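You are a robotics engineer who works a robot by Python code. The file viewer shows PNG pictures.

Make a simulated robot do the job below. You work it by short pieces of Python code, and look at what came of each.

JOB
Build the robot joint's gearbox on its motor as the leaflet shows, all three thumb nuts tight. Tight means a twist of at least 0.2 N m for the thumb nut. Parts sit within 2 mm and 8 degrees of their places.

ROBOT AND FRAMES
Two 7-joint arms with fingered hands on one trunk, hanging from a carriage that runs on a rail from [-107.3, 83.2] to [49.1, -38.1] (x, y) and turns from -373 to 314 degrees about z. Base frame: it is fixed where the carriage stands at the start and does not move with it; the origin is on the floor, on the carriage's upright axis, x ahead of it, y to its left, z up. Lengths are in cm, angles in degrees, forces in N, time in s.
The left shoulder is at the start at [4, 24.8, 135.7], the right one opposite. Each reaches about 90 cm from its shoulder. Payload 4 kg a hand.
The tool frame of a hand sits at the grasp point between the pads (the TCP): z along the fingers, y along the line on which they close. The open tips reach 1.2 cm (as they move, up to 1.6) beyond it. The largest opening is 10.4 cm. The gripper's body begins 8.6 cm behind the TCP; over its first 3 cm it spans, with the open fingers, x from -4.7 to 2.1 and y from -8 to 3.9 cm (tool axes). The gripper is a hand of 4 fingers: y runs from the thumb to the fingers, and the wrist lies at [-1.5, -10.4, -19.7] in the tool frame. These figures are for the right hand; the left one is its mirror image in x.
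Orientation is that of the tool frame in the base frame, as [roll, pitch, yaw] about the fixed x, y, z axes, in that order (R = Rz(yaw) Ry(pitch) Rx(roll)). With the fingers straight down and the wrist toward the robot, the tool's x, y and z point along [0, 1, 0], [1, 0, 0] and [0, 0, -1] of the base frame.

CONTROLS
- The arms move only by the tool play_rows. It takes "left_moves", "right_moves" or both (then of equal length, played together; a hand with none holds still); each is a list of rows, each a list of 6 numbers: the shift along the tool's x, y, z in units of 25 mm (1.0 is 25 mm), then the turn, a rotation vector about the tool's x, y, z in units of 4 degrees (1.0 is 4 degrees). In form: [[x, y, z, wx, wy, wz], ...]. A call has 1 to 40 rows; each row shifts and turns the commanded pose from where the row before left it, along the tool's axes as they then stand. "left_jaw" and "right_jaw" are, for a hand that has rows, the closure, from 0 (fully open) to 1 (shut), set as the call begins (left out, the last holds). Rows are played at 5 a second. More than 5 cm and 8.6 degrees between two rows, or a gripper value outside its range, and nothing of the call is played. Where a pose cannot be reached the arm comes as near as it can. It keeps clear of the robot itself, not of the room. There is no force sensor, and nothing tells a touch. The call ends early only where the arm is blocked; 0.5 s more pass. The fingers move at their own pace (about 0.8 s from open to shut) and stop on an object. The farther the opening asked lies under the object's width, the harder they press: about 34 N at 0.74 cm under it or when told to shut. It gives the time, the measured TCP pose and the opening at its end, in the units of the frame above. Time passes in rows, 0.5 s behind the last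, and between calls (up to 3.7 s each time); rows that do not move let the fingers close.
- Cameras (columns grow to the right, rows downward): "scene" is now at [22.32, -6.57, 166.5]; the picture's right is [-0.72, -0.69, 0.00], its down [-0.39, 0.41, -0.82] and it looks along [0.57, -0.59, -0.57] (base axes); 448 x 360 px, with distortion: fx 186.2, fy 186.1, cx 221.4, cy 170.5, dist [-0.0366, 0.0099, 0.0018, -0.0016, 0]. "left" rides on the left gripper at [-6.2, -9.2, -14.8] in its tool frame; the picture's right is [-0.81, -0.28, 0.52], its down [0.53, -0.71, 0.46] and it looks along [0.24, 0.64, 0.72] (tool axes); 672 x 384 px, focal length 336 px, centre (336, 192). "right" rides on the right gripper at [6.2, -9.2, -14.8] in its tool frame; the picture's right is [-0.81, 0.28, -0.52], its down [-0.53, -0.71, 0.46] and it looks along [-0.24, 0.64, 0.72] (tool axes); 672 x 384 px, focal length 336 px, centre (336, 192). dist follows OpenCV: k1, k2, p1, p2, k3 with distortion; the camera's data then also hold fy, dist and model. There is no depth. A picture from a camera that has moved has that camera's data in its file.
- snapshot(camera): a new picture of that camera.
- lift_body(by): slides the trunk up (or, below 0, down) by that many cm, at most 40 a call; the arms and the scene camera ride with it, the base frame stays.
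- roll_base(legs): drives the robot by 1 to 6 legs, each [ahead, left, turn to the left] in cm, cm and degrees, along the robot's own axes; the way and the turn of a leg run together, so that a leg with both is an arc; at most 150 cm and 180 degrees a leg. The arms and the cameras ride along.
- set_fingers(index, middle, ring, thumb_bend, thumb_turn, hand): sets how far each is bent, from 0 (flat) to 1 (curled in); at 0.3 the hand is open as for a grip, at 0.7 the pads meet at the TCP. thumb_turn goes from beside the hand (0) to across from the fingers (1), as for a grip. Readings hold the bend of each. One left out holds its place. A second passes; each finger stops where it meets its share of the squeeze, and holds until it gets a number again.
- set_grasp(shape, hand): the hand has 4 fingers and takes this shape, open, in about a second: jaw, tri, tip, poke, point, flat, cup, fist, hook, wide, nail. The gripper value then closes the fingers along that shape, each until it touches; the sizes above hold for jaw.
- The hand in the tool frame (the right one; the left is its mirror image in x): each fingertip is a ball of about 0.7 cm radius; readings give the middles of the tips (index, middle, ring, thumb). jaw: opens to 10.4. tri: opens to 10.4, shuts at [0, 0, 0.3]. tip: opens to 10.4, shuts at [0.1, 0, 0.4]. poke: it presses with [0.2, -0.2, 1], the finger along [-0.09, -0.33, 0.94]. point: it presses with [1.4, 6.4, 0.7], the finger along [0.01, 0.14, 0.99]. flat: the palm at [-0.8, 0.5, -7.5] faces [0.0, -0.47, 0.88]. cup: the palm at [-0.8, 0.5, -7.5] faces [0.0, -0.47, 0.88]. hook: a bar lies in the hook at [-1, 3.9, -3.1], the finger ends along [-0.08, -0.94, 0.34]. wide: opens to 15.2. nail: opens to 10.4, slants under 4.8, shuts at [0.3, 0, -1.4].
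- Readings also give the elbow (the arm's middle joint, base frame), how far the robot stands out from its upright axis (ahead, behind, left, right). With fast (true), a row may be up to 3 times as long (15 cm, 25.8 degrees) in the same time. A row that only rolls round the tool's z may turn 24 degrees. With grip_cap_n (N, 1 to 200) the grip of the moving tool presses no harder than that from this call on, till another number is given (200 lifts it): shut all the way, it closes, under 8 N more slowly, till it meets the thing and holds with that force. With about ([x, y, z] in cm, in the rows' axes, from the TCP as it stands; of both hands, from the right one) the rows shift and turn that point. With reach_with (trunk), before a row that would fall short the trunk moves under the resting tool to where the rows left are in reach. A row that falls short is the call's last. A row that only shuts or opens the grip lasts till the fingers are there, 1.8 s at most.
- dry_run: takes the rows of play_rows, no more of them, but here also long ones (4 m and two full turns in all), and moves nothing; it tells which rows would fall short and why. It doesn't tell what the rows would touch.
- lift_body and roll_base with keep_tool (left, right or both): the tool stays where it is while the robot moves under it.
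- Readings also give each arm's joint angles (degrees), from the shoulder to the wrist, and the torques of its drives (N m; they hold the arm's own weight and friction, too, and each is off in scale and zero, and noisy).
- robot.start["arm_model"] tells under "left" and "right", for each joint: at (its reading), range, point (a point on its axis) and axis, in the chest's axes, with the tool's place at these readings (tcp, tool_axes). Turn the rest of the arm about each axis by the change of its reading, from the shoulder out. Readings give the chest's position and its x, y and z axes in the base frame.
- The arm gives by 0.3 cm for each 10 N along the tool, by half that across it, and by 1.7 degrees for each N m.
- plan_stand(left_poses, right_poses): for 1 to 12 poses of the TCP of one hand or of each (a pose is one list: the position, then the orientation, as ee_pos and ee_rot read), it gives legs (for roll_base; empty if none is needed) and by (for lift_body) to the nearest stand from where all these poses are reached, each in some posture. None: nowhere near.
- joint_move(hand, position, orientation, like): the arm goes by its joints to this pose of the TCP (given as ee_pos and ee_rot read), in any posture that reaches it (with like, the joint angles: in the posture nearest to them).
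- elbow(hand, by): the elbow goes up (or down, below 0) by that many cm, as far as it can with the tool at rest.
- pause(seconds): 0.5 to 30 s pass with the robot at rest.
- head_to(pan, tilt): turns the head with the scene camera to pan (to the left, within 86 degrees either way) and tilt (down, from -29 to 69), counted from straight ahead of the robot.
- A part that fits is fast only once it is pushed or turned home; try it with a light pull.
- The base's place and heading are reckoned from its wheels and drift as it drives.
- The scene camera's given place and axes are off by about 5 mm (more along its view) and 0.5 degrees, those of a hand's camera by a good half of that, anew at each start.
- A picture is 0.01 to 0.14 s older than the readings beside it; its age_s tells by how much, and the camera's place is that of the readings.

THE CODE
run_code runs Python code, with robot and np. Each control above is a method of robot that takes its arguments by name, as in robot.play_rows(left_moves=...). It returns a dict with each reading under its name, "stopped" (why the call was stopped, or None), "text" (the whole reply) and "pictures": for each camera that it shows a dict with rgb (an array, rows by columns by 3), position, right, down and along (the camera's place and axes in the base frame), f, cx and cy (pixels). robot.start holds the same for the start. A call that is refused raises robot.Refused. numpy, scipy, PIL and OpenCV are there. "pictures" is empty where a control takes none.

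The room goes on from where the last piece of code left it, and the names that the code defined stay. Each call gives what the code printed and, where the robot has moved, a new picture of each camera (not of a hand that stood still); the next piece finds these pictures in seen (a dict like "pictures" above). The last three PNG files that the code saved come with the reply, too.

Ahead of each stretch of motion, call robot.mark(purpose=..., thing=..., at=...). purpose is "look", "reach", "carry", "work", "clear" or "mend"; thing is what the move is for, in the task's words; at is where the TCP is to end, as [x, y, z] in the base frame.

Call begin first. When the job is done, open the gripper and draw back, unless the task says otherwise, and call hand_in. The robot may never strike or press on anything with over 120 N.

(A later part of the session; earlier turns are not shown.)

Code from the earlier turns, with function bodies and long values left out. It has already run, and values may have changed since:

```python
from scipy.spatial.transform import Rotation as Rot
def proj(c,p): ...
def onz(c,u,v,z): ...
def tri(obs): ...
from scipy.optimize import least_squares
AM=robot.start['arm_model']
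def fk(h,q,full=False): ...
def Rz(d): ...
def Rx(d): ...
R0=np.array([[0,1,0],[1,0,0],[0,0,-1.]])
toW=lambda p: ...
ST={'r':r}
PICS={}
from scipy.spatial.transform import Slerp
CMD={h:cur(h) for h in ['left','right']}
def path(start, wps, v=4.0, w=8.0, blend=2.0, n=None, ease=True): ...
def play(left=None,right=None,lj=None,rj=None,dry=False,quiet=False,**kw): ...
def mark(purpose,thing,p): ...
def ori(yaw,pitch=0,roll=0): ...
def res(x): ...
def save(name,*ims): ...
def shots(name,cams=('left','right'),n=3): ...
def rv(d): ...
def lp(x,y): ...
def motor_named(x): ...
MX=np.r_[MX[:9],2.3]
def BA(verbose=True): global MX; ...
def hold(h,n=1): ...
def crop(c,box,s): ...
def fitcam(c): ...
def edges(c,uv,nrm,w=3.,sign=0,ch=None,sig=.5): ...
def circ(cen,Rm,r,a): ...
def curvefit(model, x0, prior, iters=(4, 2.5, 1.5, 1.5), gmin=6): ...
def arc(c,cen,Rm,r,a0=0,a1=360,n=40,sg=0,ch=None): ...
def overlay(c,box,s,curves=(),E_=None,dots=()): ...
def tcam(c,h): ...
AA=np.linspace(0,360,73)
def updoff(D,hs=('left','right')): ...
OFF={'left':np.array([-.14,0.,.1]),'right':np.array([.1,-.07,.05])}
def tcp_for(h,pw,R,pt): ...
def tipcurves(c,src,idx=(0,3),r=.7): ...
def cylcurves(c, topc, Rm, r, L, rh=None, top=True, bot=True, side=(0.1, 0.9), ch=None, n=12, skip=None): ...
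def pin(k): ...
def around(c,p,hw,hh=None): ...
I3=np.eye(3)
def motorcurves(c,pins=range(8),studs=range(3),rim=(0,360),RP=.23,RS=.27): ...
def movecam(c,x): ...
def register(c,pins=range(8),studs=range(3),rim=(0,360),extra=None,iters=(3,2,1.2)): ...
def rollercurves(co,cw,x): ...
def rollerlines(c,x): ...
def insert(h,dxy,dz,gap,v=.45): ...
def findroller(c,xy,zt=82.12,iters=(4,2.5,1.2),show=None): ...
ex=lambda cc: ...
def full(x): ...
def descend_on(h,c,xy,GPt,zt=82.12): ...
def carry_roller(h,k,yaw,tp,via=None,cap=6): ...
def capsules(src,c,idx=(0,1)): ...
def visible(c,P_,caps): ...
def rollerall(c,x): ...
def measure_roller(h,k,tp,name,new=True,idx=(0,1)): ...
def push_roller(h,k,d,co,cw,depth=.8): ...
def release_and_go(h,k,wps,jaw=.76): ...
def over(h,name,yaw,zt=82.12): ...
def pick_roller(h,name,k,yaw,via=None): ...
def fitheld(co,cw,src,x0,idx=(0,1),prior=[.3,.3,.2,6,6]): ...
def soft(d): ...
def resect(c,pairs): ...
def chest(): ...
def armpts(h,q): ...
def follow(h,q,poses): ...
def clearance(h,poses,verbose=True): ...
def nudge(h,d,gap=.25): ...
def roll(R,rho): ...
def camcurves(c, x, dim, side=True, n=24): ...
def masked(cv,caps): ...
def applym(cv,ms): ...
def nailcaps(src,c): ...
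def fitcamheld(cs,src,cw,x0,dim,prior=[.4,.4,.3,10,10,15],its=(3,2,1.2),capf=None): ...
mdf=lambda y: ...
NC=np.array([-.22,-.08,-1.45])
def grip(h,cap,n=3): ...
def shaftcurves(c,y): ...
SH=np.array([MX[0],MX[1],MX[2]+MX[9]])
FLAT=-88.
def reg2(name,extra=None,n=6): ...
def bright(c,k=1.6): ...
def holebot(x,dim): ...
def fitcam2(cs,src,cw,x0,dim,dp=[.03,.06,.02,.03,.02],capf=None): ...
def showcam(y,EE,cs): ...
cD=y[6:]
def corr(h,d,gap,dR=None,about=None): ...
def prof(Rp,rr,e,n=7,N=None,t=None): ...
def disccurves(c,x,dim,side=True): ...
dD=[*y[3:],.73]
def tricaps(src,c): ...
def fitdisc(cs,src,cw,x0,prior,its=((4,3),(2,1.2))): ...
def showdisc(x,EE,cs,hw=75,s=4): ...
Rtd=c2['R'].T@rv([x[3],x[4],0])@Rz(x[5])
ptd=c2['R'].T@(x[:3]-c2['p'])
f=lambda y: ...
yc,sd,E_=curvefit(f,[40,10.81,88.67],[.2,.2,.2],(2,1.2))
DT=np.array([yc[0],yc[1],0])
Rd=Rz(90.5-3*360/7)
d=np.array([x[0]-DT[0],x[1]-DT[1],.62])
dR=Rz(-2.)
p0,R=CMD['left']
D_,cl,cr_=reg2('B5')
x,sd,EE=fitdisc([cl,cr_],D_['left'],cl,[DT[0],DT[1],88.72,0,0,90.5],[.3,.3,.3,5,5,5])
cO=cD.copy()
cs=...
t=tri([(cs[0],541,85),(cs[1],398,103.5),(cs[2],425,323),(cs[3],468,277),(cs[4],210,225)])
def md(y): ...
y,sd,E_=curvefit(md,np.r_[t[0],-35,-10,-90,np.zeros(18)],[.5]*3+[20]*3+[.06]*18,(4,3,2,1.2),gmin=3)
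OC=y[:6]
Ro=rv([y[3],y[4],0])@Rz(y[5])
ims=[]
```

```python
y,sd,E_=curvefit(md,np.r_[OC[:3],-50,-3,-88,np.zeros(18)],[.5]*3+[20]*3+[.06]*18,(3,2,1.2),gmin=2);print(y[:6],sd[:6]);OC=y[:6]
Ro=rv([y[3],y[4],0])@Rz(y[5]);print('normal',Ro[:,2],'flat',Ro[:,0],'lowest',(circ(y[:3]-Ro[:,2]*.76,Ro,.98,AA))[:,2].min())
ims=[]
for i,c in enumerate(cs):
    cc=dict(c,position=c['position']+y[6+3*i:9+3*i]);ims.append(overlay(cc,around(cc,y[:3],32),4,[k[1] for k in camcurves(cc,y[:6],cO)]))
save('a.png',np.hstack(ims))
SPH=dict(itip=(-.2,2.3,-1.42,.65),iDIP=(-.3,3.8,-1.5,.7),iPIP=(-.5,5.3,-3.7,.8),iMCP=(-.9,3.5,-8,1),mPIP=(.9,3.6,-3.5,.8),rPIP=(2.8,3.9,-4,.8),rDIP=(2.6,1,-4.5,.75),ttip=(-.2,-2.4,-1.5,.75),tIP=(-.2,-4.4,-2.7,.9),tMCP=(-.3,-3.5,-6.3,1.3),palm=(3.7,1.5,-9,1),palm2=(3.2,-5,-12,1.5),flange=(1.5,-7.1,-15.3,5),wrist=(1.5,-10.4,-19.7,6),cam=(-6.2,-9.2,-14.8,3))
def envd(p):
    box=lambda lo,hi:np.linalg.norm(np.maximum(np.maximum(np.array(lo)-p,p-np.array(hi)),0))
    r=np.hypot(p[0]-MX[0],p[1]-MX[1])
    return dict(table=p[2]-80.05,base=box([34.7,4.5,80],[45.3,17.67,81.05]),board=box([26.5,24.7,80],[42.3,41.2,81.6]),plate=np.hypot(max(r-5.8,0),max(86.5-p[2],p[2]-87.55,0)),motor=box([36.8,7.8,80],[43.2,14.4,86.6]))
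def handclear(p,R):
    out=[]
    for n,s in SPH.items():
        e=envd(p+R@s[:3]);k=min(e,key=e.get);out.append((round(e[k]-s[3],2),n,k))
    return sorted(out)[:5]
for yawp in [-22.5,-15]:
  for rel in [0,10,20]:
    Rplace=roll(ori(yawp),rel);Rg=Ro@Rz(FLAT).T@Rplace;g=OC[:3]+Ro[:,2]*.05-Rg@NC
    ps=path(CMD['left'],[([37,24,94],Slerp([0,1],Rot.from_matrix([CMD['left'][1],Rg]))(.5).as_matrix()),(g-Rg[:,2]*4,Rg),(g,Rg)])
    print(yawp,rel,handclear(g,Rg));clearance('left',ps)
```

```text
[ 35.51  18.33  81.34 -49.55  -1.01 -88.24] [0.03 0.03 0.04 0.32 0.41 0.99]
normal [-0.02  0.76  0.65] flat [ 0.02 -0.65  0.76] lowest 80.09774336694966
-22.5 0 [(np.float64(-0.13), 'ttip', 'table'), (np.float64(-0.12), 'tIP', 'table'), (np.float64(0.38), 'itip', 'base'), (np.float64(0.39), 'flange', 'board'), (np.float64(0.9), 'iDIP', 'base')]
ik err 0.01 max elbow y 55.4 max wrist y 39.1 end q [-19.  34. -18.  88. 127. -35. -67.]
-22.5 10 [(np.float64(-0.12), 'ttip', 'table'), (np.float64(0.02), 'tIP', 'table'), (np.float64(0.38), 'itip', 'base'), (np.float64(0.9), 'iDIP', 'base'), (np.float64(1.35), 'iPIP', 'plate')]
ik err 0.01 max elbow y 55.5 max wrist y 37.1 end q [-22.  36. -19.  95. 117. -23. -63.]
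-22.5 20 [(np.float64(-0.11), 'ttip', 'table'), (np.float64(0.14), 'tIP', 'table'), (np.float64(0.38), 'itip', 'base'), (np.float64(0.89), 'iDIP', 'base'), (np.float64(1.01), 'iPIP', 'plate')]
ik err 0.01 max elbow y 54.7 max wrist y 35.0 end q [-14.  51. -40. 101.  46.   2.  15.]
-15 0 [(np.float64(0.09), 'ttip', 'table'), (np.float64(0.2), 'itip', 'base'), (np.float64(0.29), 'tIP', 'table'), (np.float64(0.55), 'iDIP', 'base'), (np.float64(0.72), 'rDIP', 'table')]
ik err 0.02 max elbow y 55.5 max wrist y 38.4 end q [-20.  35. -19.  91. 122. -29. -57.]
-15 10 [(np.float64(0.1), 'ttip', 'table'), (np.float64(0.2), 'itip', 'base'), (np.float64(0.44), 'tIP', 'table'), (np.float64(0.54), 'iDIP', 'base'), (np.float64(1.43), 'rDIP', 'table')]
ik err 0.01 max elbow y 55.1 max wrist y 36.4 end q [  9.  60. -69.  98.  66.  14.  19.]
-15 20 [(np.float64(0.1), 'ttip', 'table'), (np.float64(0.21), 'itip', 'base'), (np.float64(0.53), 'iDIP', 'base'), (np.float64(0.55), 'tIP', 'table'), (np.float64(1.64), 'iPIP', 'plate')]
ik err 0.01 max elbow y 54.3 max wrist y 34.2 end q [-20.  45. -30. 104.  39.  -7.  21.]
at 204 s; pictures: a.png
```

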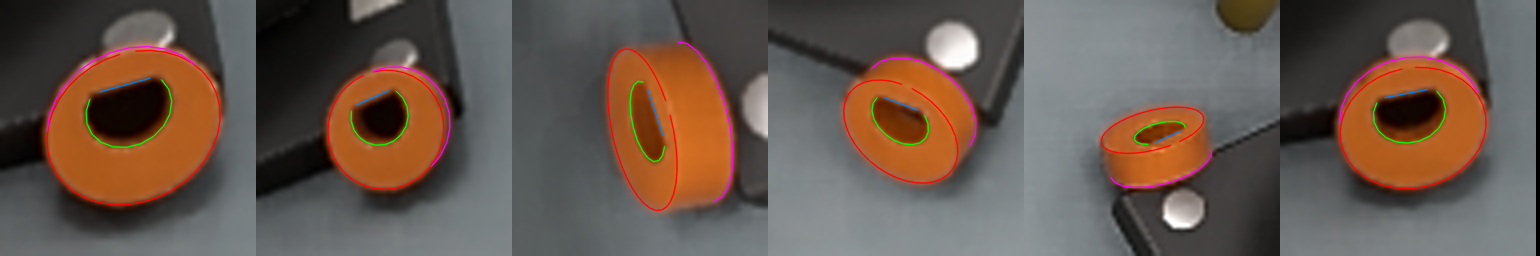

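```python
def ik_elbow(h,p,R,q0,ey,ch=None):
    ch=chest() if ch is None else ch;lo,hi=np.array(AM[h]['range']).T
    def f(q):
        pos,RR_,pts,_=fk(h,q,True)
        return np.r_[(pos+ch-p)*5,100*Rot.from_matrix(RR_@R.T).as_rotvec(),(pts[3][1]+ch[1]-ey)*.5,(q-q0)*.001]
    o=least_squares(f,np.clip(q0,lo+2,hi-2),bounds=(lo+1,hi-1));return o.x,np.linalg.norm(o.fun[:6])
q0=np.array(ST['r']['left_joint angles']);print(q0,toW(ST['r']['left_elbow']))
for yawp,rel in [(-17,10),(-17,20),(-17,28)]:
    Rplace=roll(ori(yawp),rel);Rg=Ro@Rz(FLAT).T@Rplace;g=OC[:3]+Ro[:,2]*.05-Rg@NC;print(yawp,rel,handclear(g,Rg))
    for ey in [48,44,40]:
        q,e=ik_elbow('left',g-Rg[:,2]*3.5,Rg,np.array([-25,30,-15,110,90,-20,-30.]),ey);print('  ',ey,q.round(),round(e,2),armpts('left',q)[0][3])
```

```text
[  8.4  41.8 -40.8 124.2  28.9 -62.8  12.5] [ 10.    45.1  110.77]
-17 10 [(np.float64(0.04), 'ttip', 'table'), (np.float64(0.24), 'itip', 'base'), (np.float64(0.32), 'tIP', 'table'), (np.float64(0.64), 'iDIP', 'base'), (np.float64(1.47), 'rDIP', 'table')]
   48 [-23.  47. -23. 102. 121. -15. -54.] 0.0 [ -2.33  48.   113.52]
   44 [-27.  37. -12. 102. 102. -24. -43.] 0.0 [ -5.39  44.   110.95]
   40 [-29.  28.  -4. 102.  93. -33. -41.] 0.0 [ -7.2   40.   109.01]
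-17 20 [(np.float64(0.05), 'ttip', 'table'), (np.float64(0.25), 'itip', 'base'), (np.float64(0.44), 'tIP', 'table'), (np.float64(0.63), 'iDIP', 'base'), (np.float64(1.47), 'iPIP', 'plate')]
   48 [-26.  47. -23. 109.  57.  -9.   3.] 0.0 [ -3.29  48.   113.82]
   44 [-30.  37. -13. 109.  68. -18. -17.] 0.0 [ -6.51  44.   111.4 ]
   40 [-32.  28.  -6. 109.  69. -26. -25.] 0.0 [ -8.51  40.   109.6 ]
-17 28 [(np.float64(0.05), 'ttip', 'table'), (np.float64(0.25), 'itip', 'base'), (np.float64(0.51), 'tIP', 'table'), (np.float64(0.62), 'iDIP', 'base'), (np.float64(1.22), 'iPIP', 'plate')]
   48 [-26.  48. -25. 114.   7. -15.  47.] 0.0 [ -3.4   47.99 113.85]
   44 [-31.  37. -15. 114.  32. -18.  13.] 0.0 [ -6.88  44.   111.56]
   40 [-33.  29.  -9. 114.  43. -23.  -5.] 0.0 [ -9.11  40.   109.89]
at 204 s; pictures: none, as the robot has not moved
```

```python
Rplace=roll(ori(-17),20);Rg=Ro@Rz(FLAT).T@Rplace;g=OC[:3]+Ro[:,2]*.03-Rg@NC-OFF['left']
mark('reach','orange cam',g)
play(left=path(CMD['left'],[([37,22.5,94],ori(-17))],v=3.5),quiet=True)
ST['r']=robot.set_grasp(shape='nail',hand='left');print(toW(ST['r']['left_elbow']))
ST['r']=robot.elbow(hand='left',by=-6);print(toW(ST['r']['left_elbow']),ST['r']['left_joint angles'])
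pl=path(CMD['left'],[(g-Rg[:,2]*8,Rg),(g-Rg[:,2]*2.8,Rg,1.5)],v=2.5,w=7);clearance('left',pl+[(g,Rg)])
print(min(handclear(*k)[0] for k in pl))
```

```text
[  1.85  51.26 116.74]
[ -2.78  45.21 110.83] [-22.0, 39.1, -10.7, 133.9, 19.8, -63.4, 17.9]
ik err 0.01 max elbow y 49.1 max wrist y 34.3 end q [-21.  43. -27. 103.  59.  -8.  -2.]
(np.float64(1.94), 'iPIP', 'plate')
at 208 s; pictures: scene, left
```

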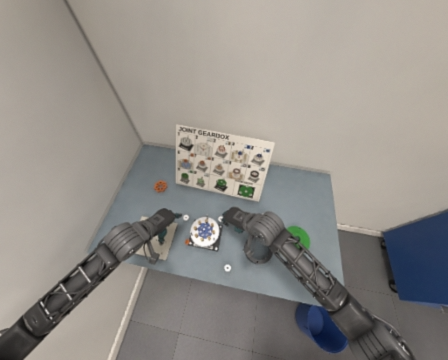

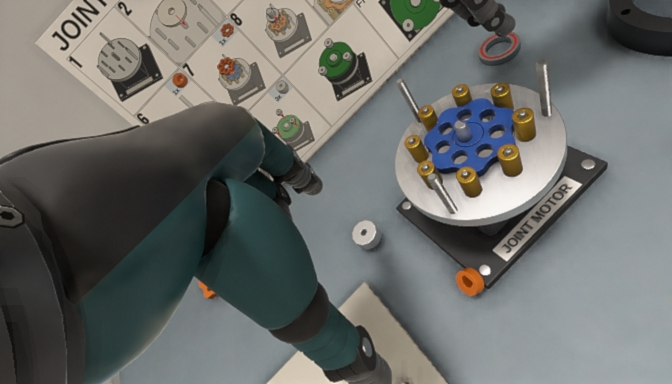

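```python
ST['r']=robot.elbow(hand='left',by=-3);print(toW(ST['r']['left_elbow']))
clearance('left',pl+[(g,Rg)])
play(left=pl,lj=.68);print(ST['r']['stands out'],toW(ST['r']['left_elbow']),ST['r']['left_fingertips'])
D_=shots('OC1',('left',),5);c2=fitcam(D_['left'])
x,sd,E_=fitcamheld([c2],D_['left'],c2,OC,cO,prior=[.15,.15,.1,3,3,5]);print(x,sd)
save('a.png',overlay(c2,around(c2,x[:3],50),6,[k[1] for k in camcurves(c2,x,cO)]+tipcurves(c2,D_['left']),E_))
```

```text
[ -4.98  40.06 108.03]
ik err 0.02 max elbow y 43.9 max wrist y 34.3 end q [-26.  32. -15. 103.  70. -19. -24.]
left at [35.53 19.2  82.38] err [-0.1   0.05 -0.01] rot err [-0.06 -0.1  -0.22] w 3.22 q [-29.5, 34.0, -11.8, 107.6, 69.4, -20.1, -20.7]
[48.9, 14.1, 50.2, 44.5] [ -6.79  42.57 110.69] [[-0.18, 2.41, -1.27], [1.01, -0.43, -4.79], [2.48, -0.65, -5.62], [-0.17, -2.36, -1.48]]
[ 35.44  18.46  81.38 -50.94  -1.11 -89.1 ] [0.05 0.02 0.06 0.71 0.69 2.05]
at 211 s; pictures: scene, left, a.png
```

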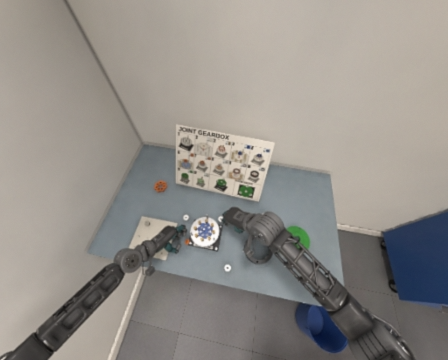

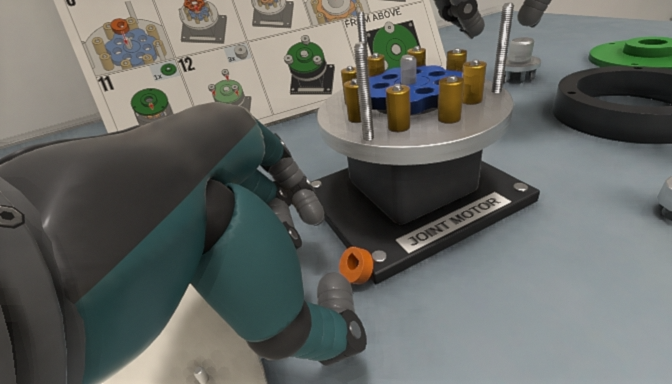

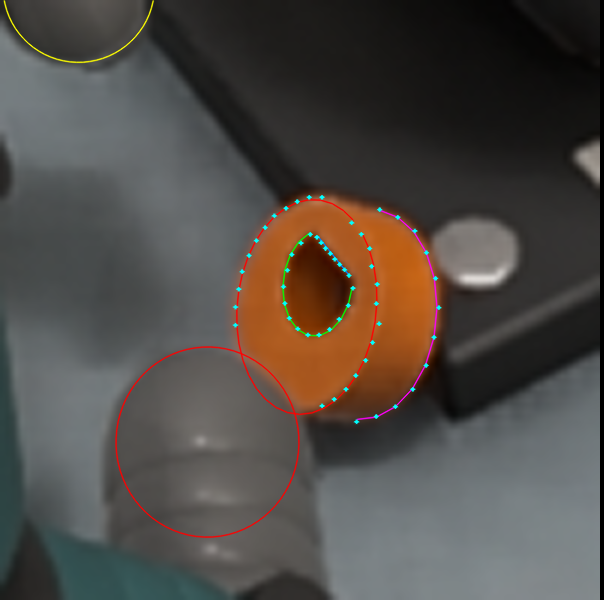

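```python
dv=x[:3]-Ro[:,2]*.03-(c2['p']+c2['R']@NC);print(dv,c2['R'].T@dv)
p0,R=CMD['left'];lat=dv-R[:,2]*(R[:,2]@dv)
play(left=path(CMD['left'],[(p0+lat+(dv-lat)*.4,None),(p0+dv,None)],v=.8,blend=1));print(ST['r']['left_fingertips'])
grip('left',9,3)
D_=shots('OC2',('left',),5);c2=fitcam(D_['left'])
x2,sd,E_=fitcamheld([c2],D_['left'],c2,x,cO,prior=[.15,.15,.15,6,6,8]);print(x2,sd,c2['R'].T@(x2[:3]-c2['p']))
save('a.png',overlay(c2,around(c2,x[:3],40),7,[k[1] for k in camcurves(c2,x2,cO)],E_))
```

```text
[ 0.21 -1.39 -2.39] [-0.02 -0.11  2.77]
left at [35.79 18.02 80.06] err [-0.05  0.25  0.05] rot err [ 0.12  0.12 -0.16] w 3.22 q [-26.6, 32.2, -15.1, 103.3, 70.2, -18.5, -23.2]
[[-0.18, 2.41, -1.27], [1.01, -0.43, -4.79], [2.48, -0.65, -5.62], [-0.17, -2.36, -1.48]]
w 1.31 [[-0.41, 1.04, -1.23], [0.92, -0.31, -5.8], [2.65, -0.46, -6.47], [-0.35, -1.81, -1.49]]
[ 35.43  18.44  81.23 -53.98   5.17 -87.13] [0.1  0.03 0.09 0.8  0.99 2.78] [-0.2  -0.12 -1.08]
at 216 s; pictures: scene, left, a.png
```

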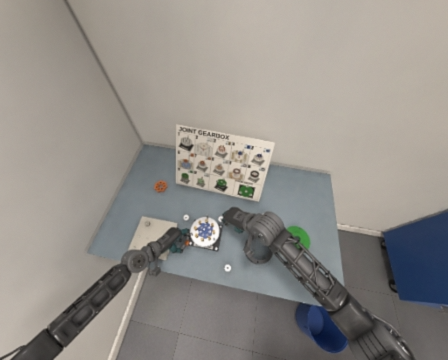

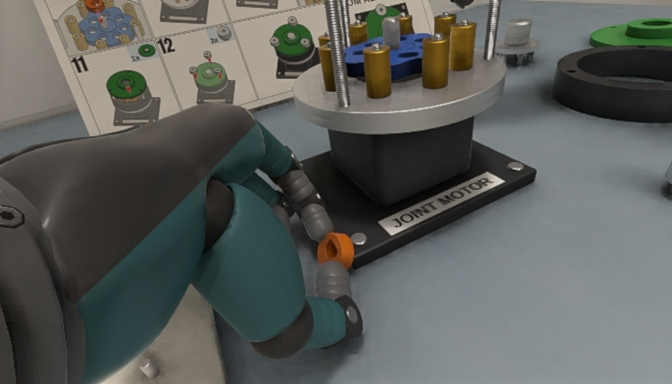

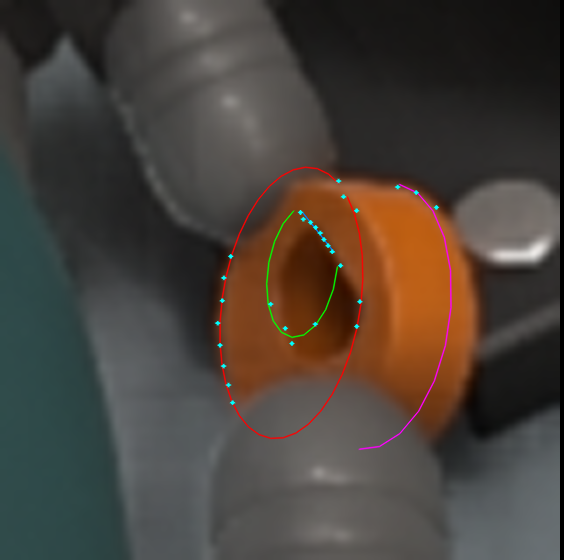

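```python
p0,R=CMD['left'];mark('carry','orange cam',[40,11.3,89.5])
play(left=path(CMD['left'],[(p0-R[:,2]*2+[0,0,.2],None,.7),(p0-R[:,2]*4+[0,.3,.3],None,1.5)],blend=1));print(ST['r']['left_fingertips'])
D_=shots('OC3',('left',),5);c2=fitcam(D_['left'])
def score(curves):
    s=[]
    for c,p,q,sg,ch in curves:
        uv=proj(c,p);t=proj(c,q)-uv;t/=np.linalg.norm(t,axis=1)[:,None];n=np.c_[-t[:,1],t[:,0]]
        e,g=edges(c,uv,n,.8,0,None);s+=list(np.sqrt(np.minimum(g,15)))
    return np.mean(s)
def multi(cs,src,cw,x0,dim,offs,prior):
    out=[]
    for o in offs:
        x,sd,E_=fitcamheld(cs,src,cw,np.r_[x0[:3]+cw['R']@o,x0[3:]],dim,prior=prior,its=(2.5,1.5))
        cv=sum([camcurves(c,x,dim) for c in cs],[]);out.append((score(applym(cv,masked(cv,nailcaps(src,cw)))),x,E_))
    out.sort(key=lambda k:-k[0]);print([round(k[0],2) for k in out]);return out[0][1:]
offs=[np.array([a,b,c_]) for a in (0,-.15) for b,c_ in ((0,0),(-.15,.15),(-.3,.15),(-.15,.35))]
x2,E_=multi([c2],D_['left'],c2,np.r_[c2['p']+c2['R']@[-.3,-.12,-1.3],x[3:]],cO,offs,[.3,.3,.3,8,8,10]);print(x2,c2['R'].T@(x2[:3]-c2['p']))
save('a.png',overlay(c2,around(c2,x2[:3],32),9,[k[1] for k in camcurves(c2,x2,cO)],E_))
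```

```text
left at [35.14 20.22 83.75] err [-0.22  0.15  0.02] rot err [ 0.12  0.12 -0.16] w 1.38 q [-31.4, 35.9, -9.9, 110.3, 69.4, -20.6, -18.8]
[[-0.42, 0.99, -1.25], [0.91, -0.27, -5.6], [2.46, -0.47, -6.4], [-0.17, -2.01, -1.43]]
[np.float64(3.57), np.float64(1.97), np.float64(1.97), np.float64(1.85), np.float64(1.62), np.float64(1.57), np.float64(1.5), np.float64(1.02)]
[ 34.19  20.65  84.95 -52.4  -10.62 -97.66] [-0.39 -0.73 -1.28]
at 218 s; pictures: scene, left, a.png
```

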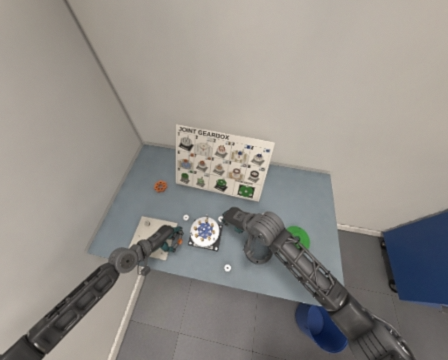

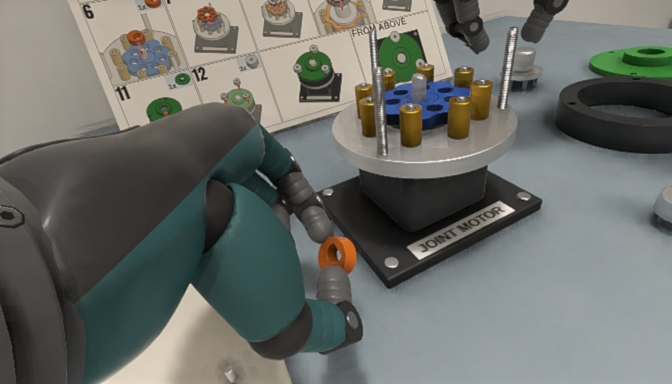

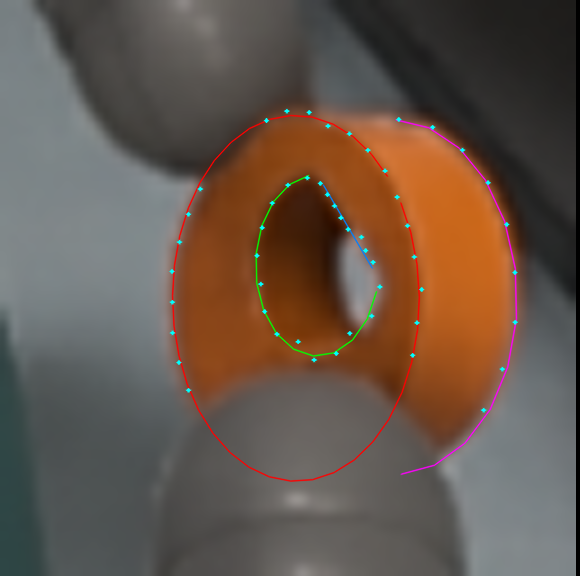

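```python
Rc_=rv([x2[3],x2[4],0])@Rz(x2[5]);Rtc=c2['R'].T@Rc_;ptc=np.array([-.33,-.6,-1.12])
SH[2]=90.12
Rg=Rz(FLAT)@Rtc.T;topc=SH+Rz(FLAT)@[cO[4],0,cO[1]+.7];OFF['left']=np.array([-.1,.04,.1])
g=tcp_for('left',topc,Rg,ptc);print(g,Rot.from_matrix(Rg@R0.T).as_euler('ZYX',degrees=True))
p0,R=CMD['left'];sl=Slerp([0,1],Rot.from_matrix([R,Rg]))
pl=path(CMD['left'],[([35.5,22,89],sl(.15).as_matrix()),([37,20,94],sl(.55).as_matrix()),([g[0],g[1]+1,94.3],Rg),([g[0],g[1],93],Rg),(g,Rg,1.2)],v=2.5,w=7);clearance('left',pl)
print(min(handclear(*k)[0] for k in pl[:8]))
play(left=pl);print(ST['r']['left_fingertips'])
D_,cl,cr_=reg2('OC4')
x,E_=multi([cl,cr_],D_['left'],cl,np.r_[cl['p']+cl['R']@ptc,0,0,FLAT],cO,[np.array([0,b,c_]) for b in (-.15,0,.15) for c_ in (-.15,0,.15)],[.3,.3,.3,8,8,10])
y,sd,EE=fitcam2([cl,cr_],D_['left'],cl,x,cO,[.005]*5);print(y);hb=holebot(y[:6],cO);d=hb-SH;print('hole vs shaft',d)
showcam(y,EE,(cl,cr_))
```

```text
[40.57 11.97 90.47] [-3.62  9.09 20.71]
ik err 0.02 max elbow y 43.1 max wrist y 33.2 end q [ -3.   6. -34. 114. -26. -91.  19.]
(np.float64(2.56), 'iDIP', 'plate')
left at [40.51 12.06 90.48] err [-0.06  0.09  0.01] rot err [-0.15 -0.08  0.  ] w 1.54 q [1.4, 12.6, -39.1, 114.0, -20.2, -93.2, 25.2]
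[[-0.31, 0.99, -1.41], [0.91, -0.27, -5.6], [2.46, -0.47, -6.4], [-0.32, -2.02, -1.61]]
reg left [ 0.07 -0.13  0.    0.11 -0.04  0.06] inl 192 / 412 off [-0.03  0.04  0.05]
reg right [ 0.02  0.02 -0.01  0.02 -0.02 -0.14] inl 208 / 410 off [0.02 0.06 0.22]
[np.float64(3.22), np.float64(3.15), np.float64(3.14), np.float64(3.14), np.float64(3.13), np.float64(3.12), np.float64(3.1), np.float64(3.1), np.float64(3.1)]
[ 40.13  11.29  91.54   2.09   1.41 -76.29   0.99   0.76   0.48   0.32  -0.26]
hole vs shaft [ 0.18 -0.01  0.65]
at 221 s; pictures: scene, left, a.png
```

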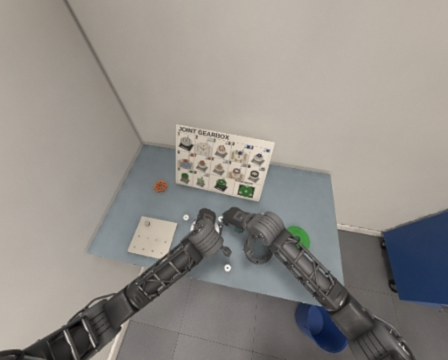

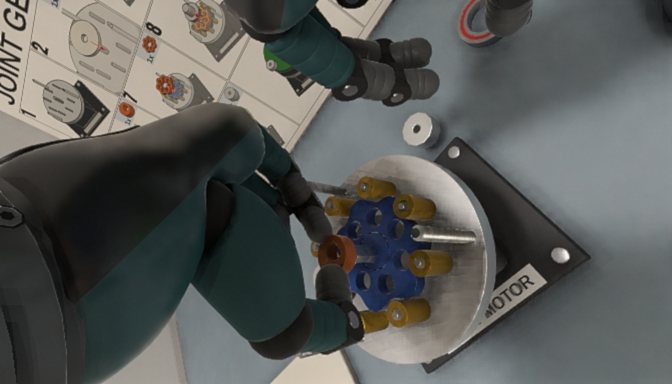

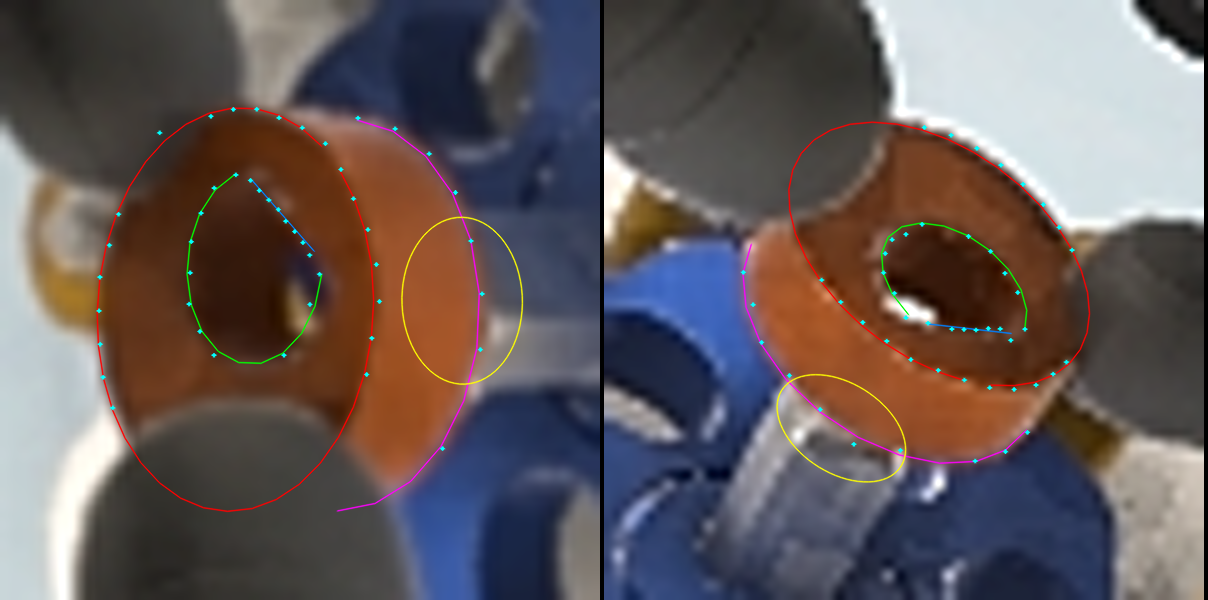

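```python
dR=Rz(FLAT)@(rv([y[3],y[4],0])@Rz(y[5])).T
play(left=path(CMD['left'],[(*corr('left',d,.22,dR,hb),.3)],w=4));print(ST['r']['left_fingertips'])
D_,cl,cr_=reg2('OC5')
x,E_=multi([cl,cr_],D_['left'],cl,np.r_[SH+[0,.26,.98],0,0,FLAT],cO,[np.array([0,b,0]) for b in (-.12,0,.12)],[.3,.3,.3,8,8,10])
y,sd,EE=fitcam2([cl,cr_],D_['left'],cl,x,cO,[.005]*5);print(y);hb=holebot(y[:6],cO);d=hb-SH;print('hole vs shaft',d)
showcam(y,EE,(cl,cr_))
```

```text
left at [40.58 11.86 90.12] err [-0.07 -0.    0.11] rot err [-0.11  0.08 -0.12] w 1.15 q [0.0, 17.9, -39.0, 117.1, -13.2, -85.0, 18.6]
[[-0.26, 0.97, -1.26], [0.91, -0.27, -5.6], [2.61, -0.56, -6.33], [-0.33, -1.89, -1.32]]
reg left [ 0.04  0.01  0.01 -0.05  0.   -0.02] inl 197 / 412 off [-0.06  0.04  0.13]
reg right [ 0.03  0.05 -0.04  0.03  0.05 -0.06] inl 214 / 409 off [0.04 0.08 0.18]
[np.float64(3.19), np.float64(3.19), np.float64(3.19)]
[ 40.06  11.34  91.05   0.44  -0.46 -95.1    0.99   0.76   0.49   0.32  -0.26]
hole vs shaft [0.05 0.01 0.17]
at 222 s; pictures: scene, left, a.png
```

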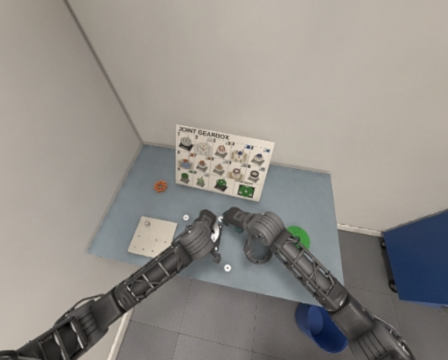

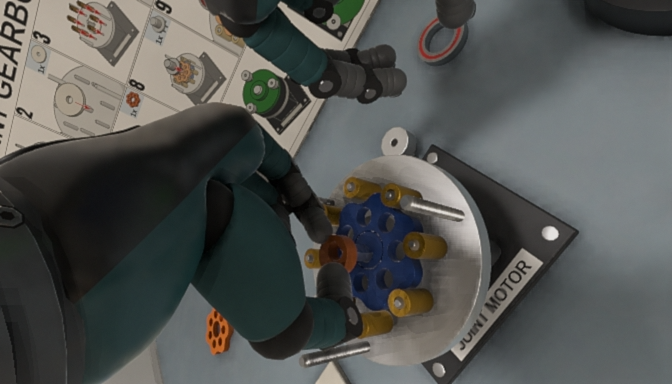

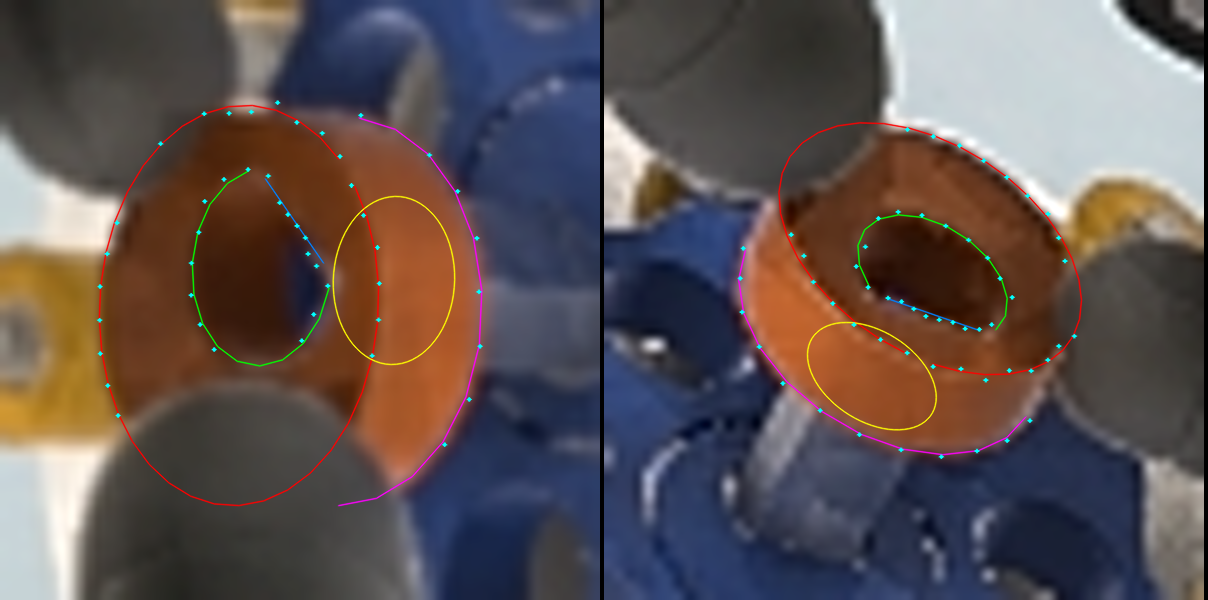

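```python
p1,R1=corr('left',d,.12,Rz(5),hb)
play(left=path(CMD['left'],[(p1,R1,.2),(p1-[0,0,.7],R1,.22)],w=4,blend=.5));print(ST['r']['left_fingertips'])
D_,cl,cr_=reg2('OC6')
x,E_=multi([cl,cr_],D_['left'],cl,np.r_[SH+[0,.26,.2],0,0,FLAT],cO,[np.array([0,0,b]) for b in (-.4,-.2,0)],[.3,.3,.3,8,8,10])
y,sd,EE=fitcam2([cl,cr_],D_['left'],cl,x,cO,[.005]*5);print(y);hb=holebot(y[:6],cO);d=hb-SH;print('hole vs shaft',d)
showcam(y,EE,(cl,cr_))
```

```text
left at [40.5  12.07 89.38] err [-0.05  0.16  0.12] rot err [-0.    0.14  0.11] w 1.15 q [-0.6, 16.1, -38.7, 115.5, -16.4, -86.3, 22.4]
[[-0.26, 0.97, -1.26], [0.91, -0.27, -5.6], [2.61, -0.56, -6.33], [-0.33, -1.89, -1.32]]
reg left [ 0.   -0.07  0.09 -0.1  -0.12  0.05] inl 194 / 412 off [-0.09  0.13  0.2 ]
reg right [ 0.02  0.03 -0.03  0.08  0.04 -0.18] inl 221 / 409 off [0.04 0.07 0.19]
[np.float64(3.12), np.float64(3.1), np.float64(3.07)]
[ 39.98  11.38  90.4  -10.35   0.2  -92.8    0.99   0.77   0.49   0.32  -0.25]
hole vs shaft [-0.03 -0.09 -0.42]
at 224 s; pictures: scene, left, a.png
```

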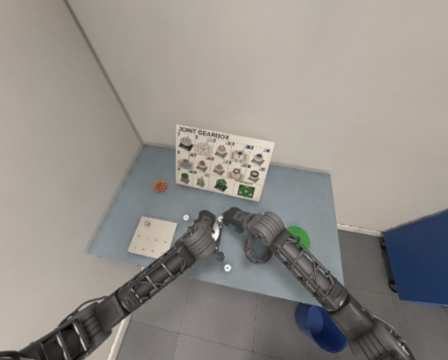

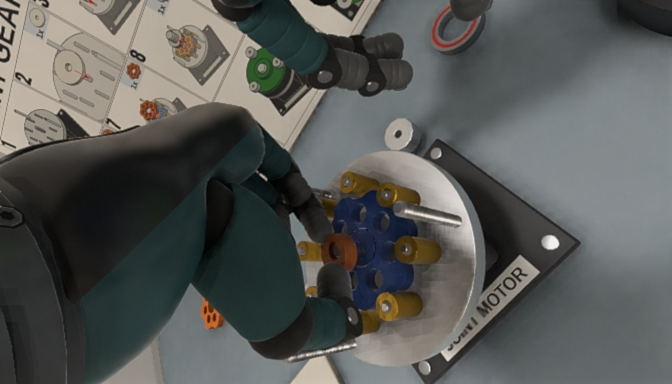

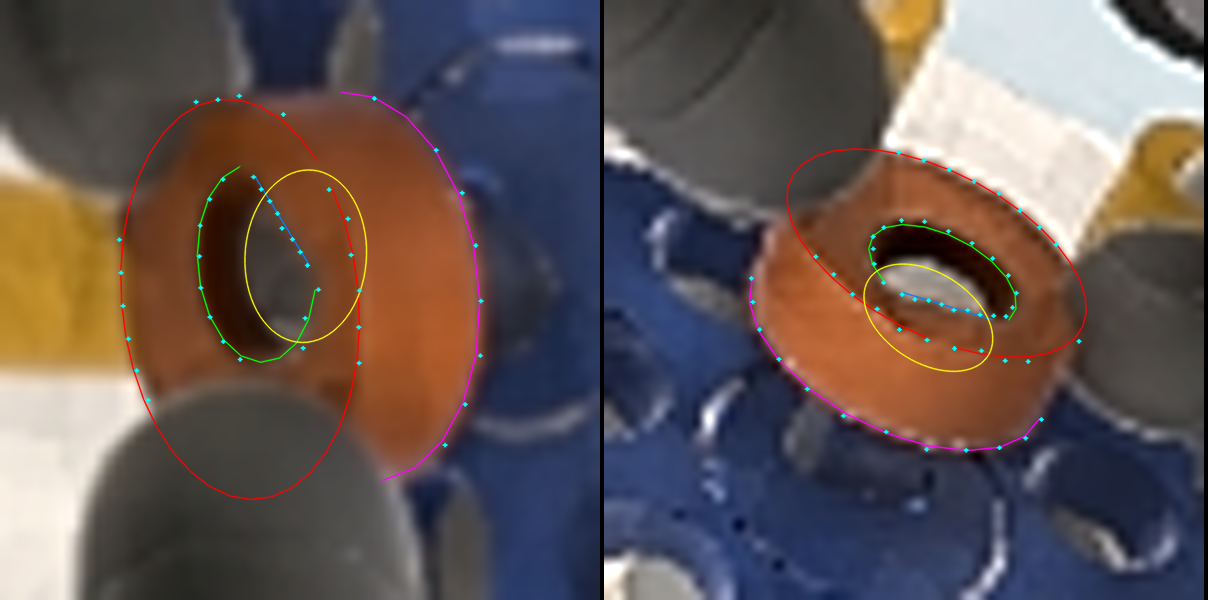

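```python
p0,R=CMD['left'];dR=Rx(4);piv=np.r_[SH[:2],89.95]
p1=p0+(dR-I3)@(p0-piv)+[0,-.09,0]
play(left=path(CMD['left'],[(p1,dR@R,.15),(p1-[0,0,.25],dR@R,.15)],w=3,blend=.5),quiet=True)
mark('clear','orange cam',p1+[0,0,3])
play(left=hold('left'),lj=.74)
D_,cl,cr_=reg2('OC7')
xb=np.r_[SH[:2]+[0,.26],89.48,0,0,FLAT]
save('a.png',*[overlay(bright(c),around(c,xb[:3],40),7,[k[1] for k in camcurves(c,xb,cO)]) for c in (cl,cr_)])
```

```text
left at [40.39 11.85 89.19] err [-0.16 -0.01  0.12] rot err [ 0.1  -0.35  0.08] w 3.24 q [0.6, 15.0, -41.2, 113.6, -20.4, -88.4, 22.3]
reg left [ 0.   -0.09 -0.01  0.08 -0.03  0.05] inl 168 / 412 off [-0.19 -0.06  0.2 ]
reg right [ 0.02 -0.01  0.02  0.09 -0.01 -0.07] inl 202 / 409 off [-0.   -0.01  0.23]
at 227 s; pictures: scene, left, a.png
```

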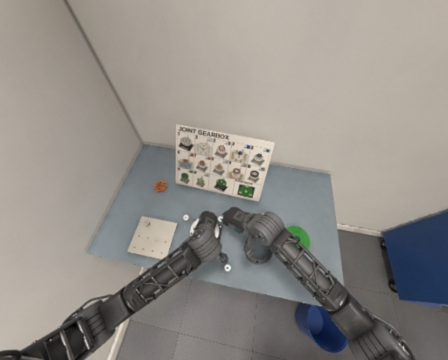

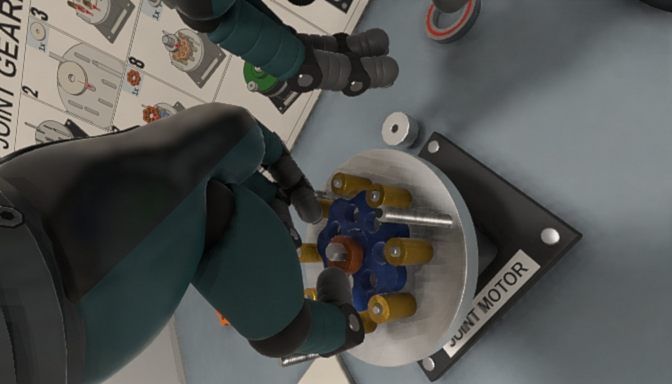

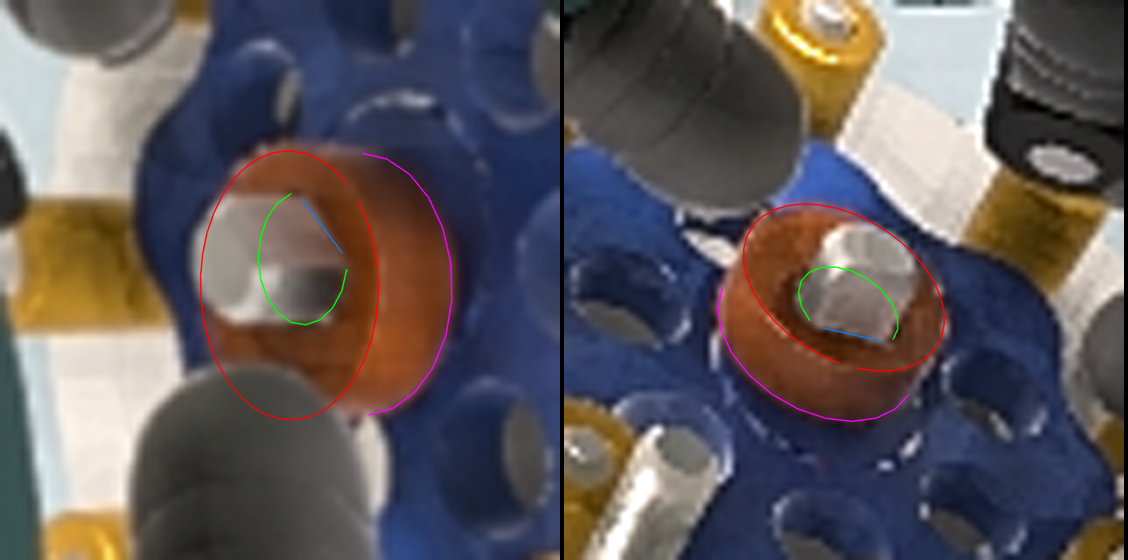

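```python
HOFF=[.5]
def disccurves(c,x,dim,side=True):
    rr,e,rc,Rh,rh,T=dim;Rm=rv([x[3],x[4],0])@Rz(x[5]);tp=np.array(x[:3]);t=np.linspace(0,2*np.pi,98,endpoint=False)
    out=[(c,tp+prof(3.61,rr,e,t=t)@Rm.T,tp+prof(3.61,rr,e,t=t+.002)@Rm.T,0,None),arc(c,tp,Rm,rc,0,345,24)]
    for k in range(7): out.append(arc(c,tp+Rm@Rz((k+HOFF[0])*360/7)@[Rh,0,0],Rm,rh,0,324,10))
    return out
HOFF[0]=0
c5=fitcam(PICS['Z5']['left']);p_=onz(c5,556,86.5,80.8);h_=onz(c5,595,67,80.8)-p_;a_=np.degrees(np.arctan2(h_[1],h_[0]));print(p_,a_)
f=lambda y:disccurves(c5,[*y[:3],0,0,y[3]],dD)
y,sd,E_=curvefit(f,[*p_,a_],[.3,.3,.2,10],(5,3,2,1.2),gmin=2);print(y,sd);OD=y
save('b.png',overlay(c5,around(c5,y[:3],85,65),5,[k[1] for k in f(y)],E_))
cand=(OD[3]+np.arange(-7,8)*360/7);yd=cand[np.argmin(abs(cand-0))];print(yd)
Rg=ori(yd);g=tcp_for('left',[OD[0],OD[1],80.05+.72],Rg,[0,-.3,.35])
p0,R=CMD['left']
play(left=path(CMD['left'],[(p0+[0,.3,3.3],R,1.5),([44,19,94.5],ori(-10))],v=3.5),quiet=True)
mark('reach','orange disc',g)
ST['r']=robot.set_grasp(shape='tri',hand='left')
pl=path(CMD['left'],[(g+[-2,-2,8],Rg),(g+[0,0,2.6],Rg,2)],v=3.5);clearance('left',pl)
play(left=pl,lj=.28);print(ST['r']['stands out'],ST['r']['left_fingertips'])
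D_=shots('OD1',('left',),5);c2=fitcam(D_['left'])
x,sd,EE=fitdisc([c2],D_['left'],c2,[*OD[:2],80.8,0,0,yd],[.3,.3,.15,.3,.3,3]);print(x,sd);showdisc(x,EE,[c2],s=4)
```

```text
[58.33 38.78 80.8 ] 21.682828298385214
[58.22 38.75 80.88 20.49] [0.   0.01 0.01 0.09]
20.491846888551766
ik err 0.01 max elbow y 37.8 max wrist y 36.6 end q [ 12.  21.  -6.  79.   6. -55.  27.]
left at [58.43 38.92 83.75] err [-0.17  0.11  0.13] rot err [-0.13  0.06  0.11] w 7.43 q [11.5, 21.1, -5.5, 79.3, 5.9, -55.6, 26.7]
[65.3, 9.4, 44.2, 44.5] [[-0.82, 4.47, 0.46], [0.92, 4.39, 0.34], [2.5, -0.71, -5.56], [-0.11, -4.45, 0.37]]
[58.15 38.84 80.85  0.19 -0.16 20.42] [0.01 0.01 0.03 0.2  0.21 0.13]
at 233 s; pictures: scene, left, b.png, a.png
```

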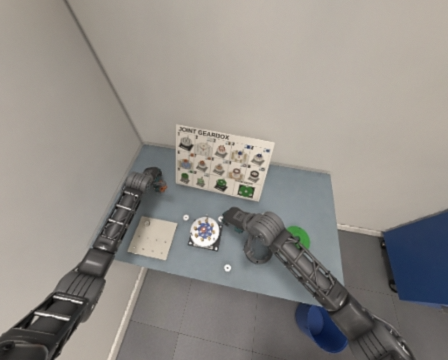

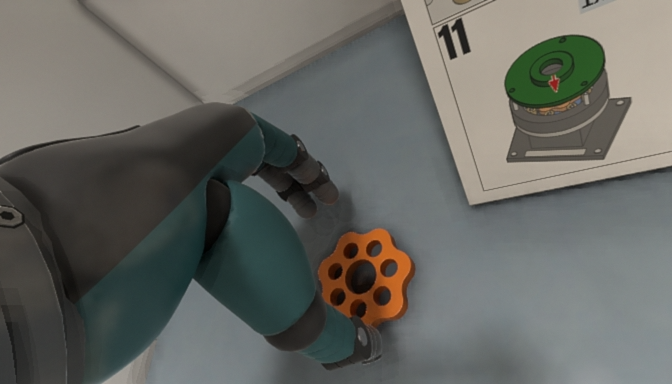

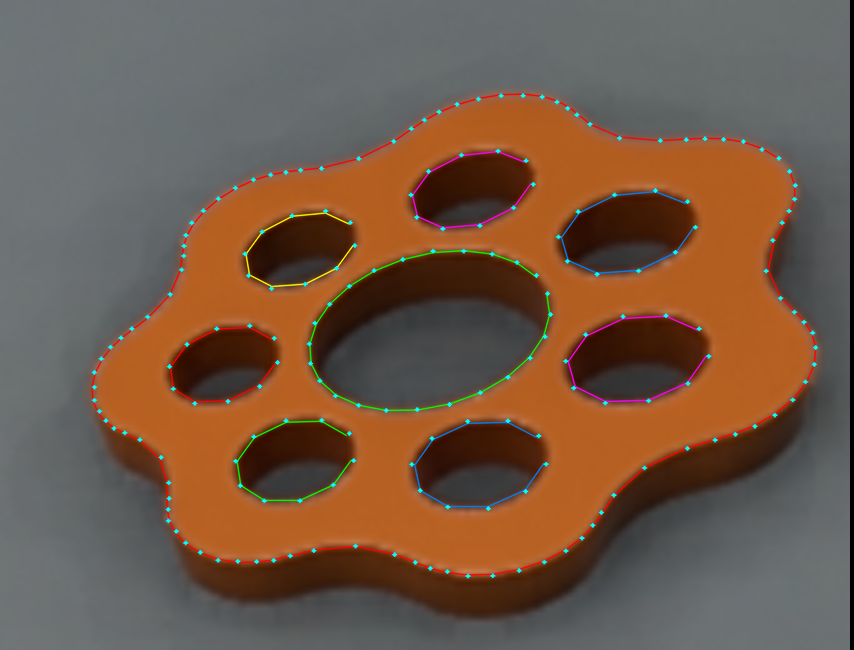

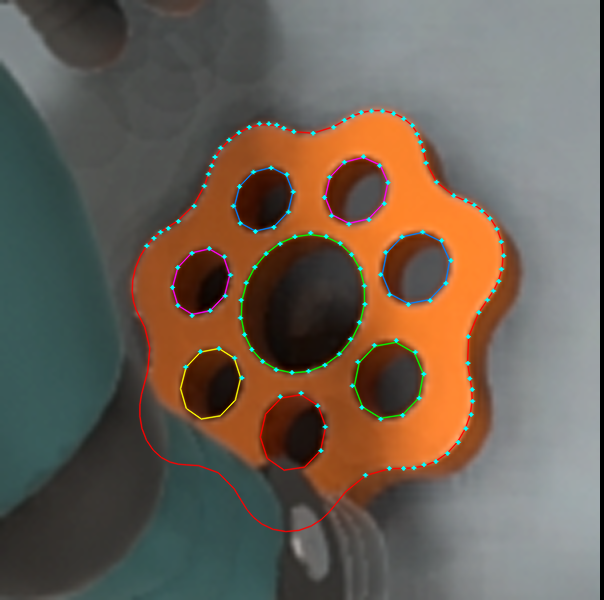

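```python
dv=np.array([x[0],x[1],x[2]-.13])-(c2['p']+c2['R']@[0.0,-.12,.38]);print(dv)
p0,R=CMD['left']
play(left=path(CMD['left'],[(p0+dv*[1,1,.4],None),(p0+dv,None)],v=.9,blend=1),quiet=True)
grip('left',9,2)
p0,R=CMD['left'];mark('carry','orange disc',[40,11.3,90.7])
play(left=path(CMD['left'],[(p0+[0,0,2.2],None,.7)],blend=1));print(ST['r']['left_fingertips'])
D_=shots('OD2',('left',),5);c2=fitcam(D_['left'])
x,sd,EE=fitdisc([c2],D_['left'],c2,[*(c2['p']+c2['R']@[0,-.15,.3]),0,0,x[5]],[.3,.3,.3,5,5,5],its=((6,4),(3,2),(1.2,)));ptd=c2['R'].T@(x[:3]-c2['p']);print(x,sd,ptd)
assert 5<ST['r']['left_gripper_width']<5.9 and ptd[2]<.7 and np.hypot(x[3],x[4])<6
Rtd=c2['R'].T@rv([x[3],x[4],0])@Rz(x[5])
f=lambda y:sum([cylcurves(c,y[:3],I3,.985,.76,side=(.2,.8),n=14) for c in (cr_,)],[])
yc,sd,E_=curvefit(f,[40,11.32,89.48],[.1,.1,.02],(2,1.2));print('cam top',yc)
DT=np.array([40.0,11.32,0]);Rd=Rz(-89.8+360/7)
Rg=Rd@Rtd.T;g=tcp_for('left',DT+[0,0,91.0],Rg,ptd);print(g)
p0,R=CMD['left']
pl=path(CMD['left'],[(p0+[-3,-1.5,4],R),([47,23,94.5],ori(-12)),([g[0]+1,g[1]+2,95],Rg),([g[0],g[1],94],Rg),(g,Rg,1.2)],v=3,w=7);clearance('left',pl)
play(left=pl);print(ST['r']['left_fingertips'])
D_,cl,cr_=reg2('OD3')
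x,sd,EE=fitdisc([cl,cr_],D_['left'],cl,[*(cl['p']+cl['R']@ptd),0,0,-89.8],[.3,.3,.3,5,5,5]);print(x,sd,x[:3]-DT);showdisc(x,EE,[cl,cr_],85)
```

```text
[-0.18 -0.04 -2.6 ]
w 5.12 [[-0.9, 3.13, 0.37], [0.88, 3.09, 0.26], [2.47, -0.65, -6.07], [0.04, -3.62, 0.28]]
left at [58.3  38.93 83.29] err [-0.13  0.16  0.07] rot err [ 0.   -0.    0.11] w 1.37 q [11.1, 20.8, -5.4, 79.1, 5.6, -55.1, 26.8]
[[-0.88, 1.29, 0.38], [0.87, 1.35, 0.43], [2.47, -0.7, -5.52], [0.04, -1.64, 0.3]]
[58.19 38.66 83.31 -0.64  3.25 20.62] [0.02 0.03 0.05 0.66 0.49 0.36] [-0.17 -0.19  0.02]
Traceback (most recent call last):
  File "code91", line 10, in <module>
    assert 5<ST['r']['left_gripper_width']<5.9 and ptd[2]<.7 and np.hypot(x[3],x[4])<6
           ^^^^^^^^^^^^^^^^^^^^^^^^^^^^^^^^^^^^^^^^^^^^^^^^^^^^^^^^^^^^^^^^^^^^^^^^^^^
AssertionError
at 238 s; pictures: scene, left
```

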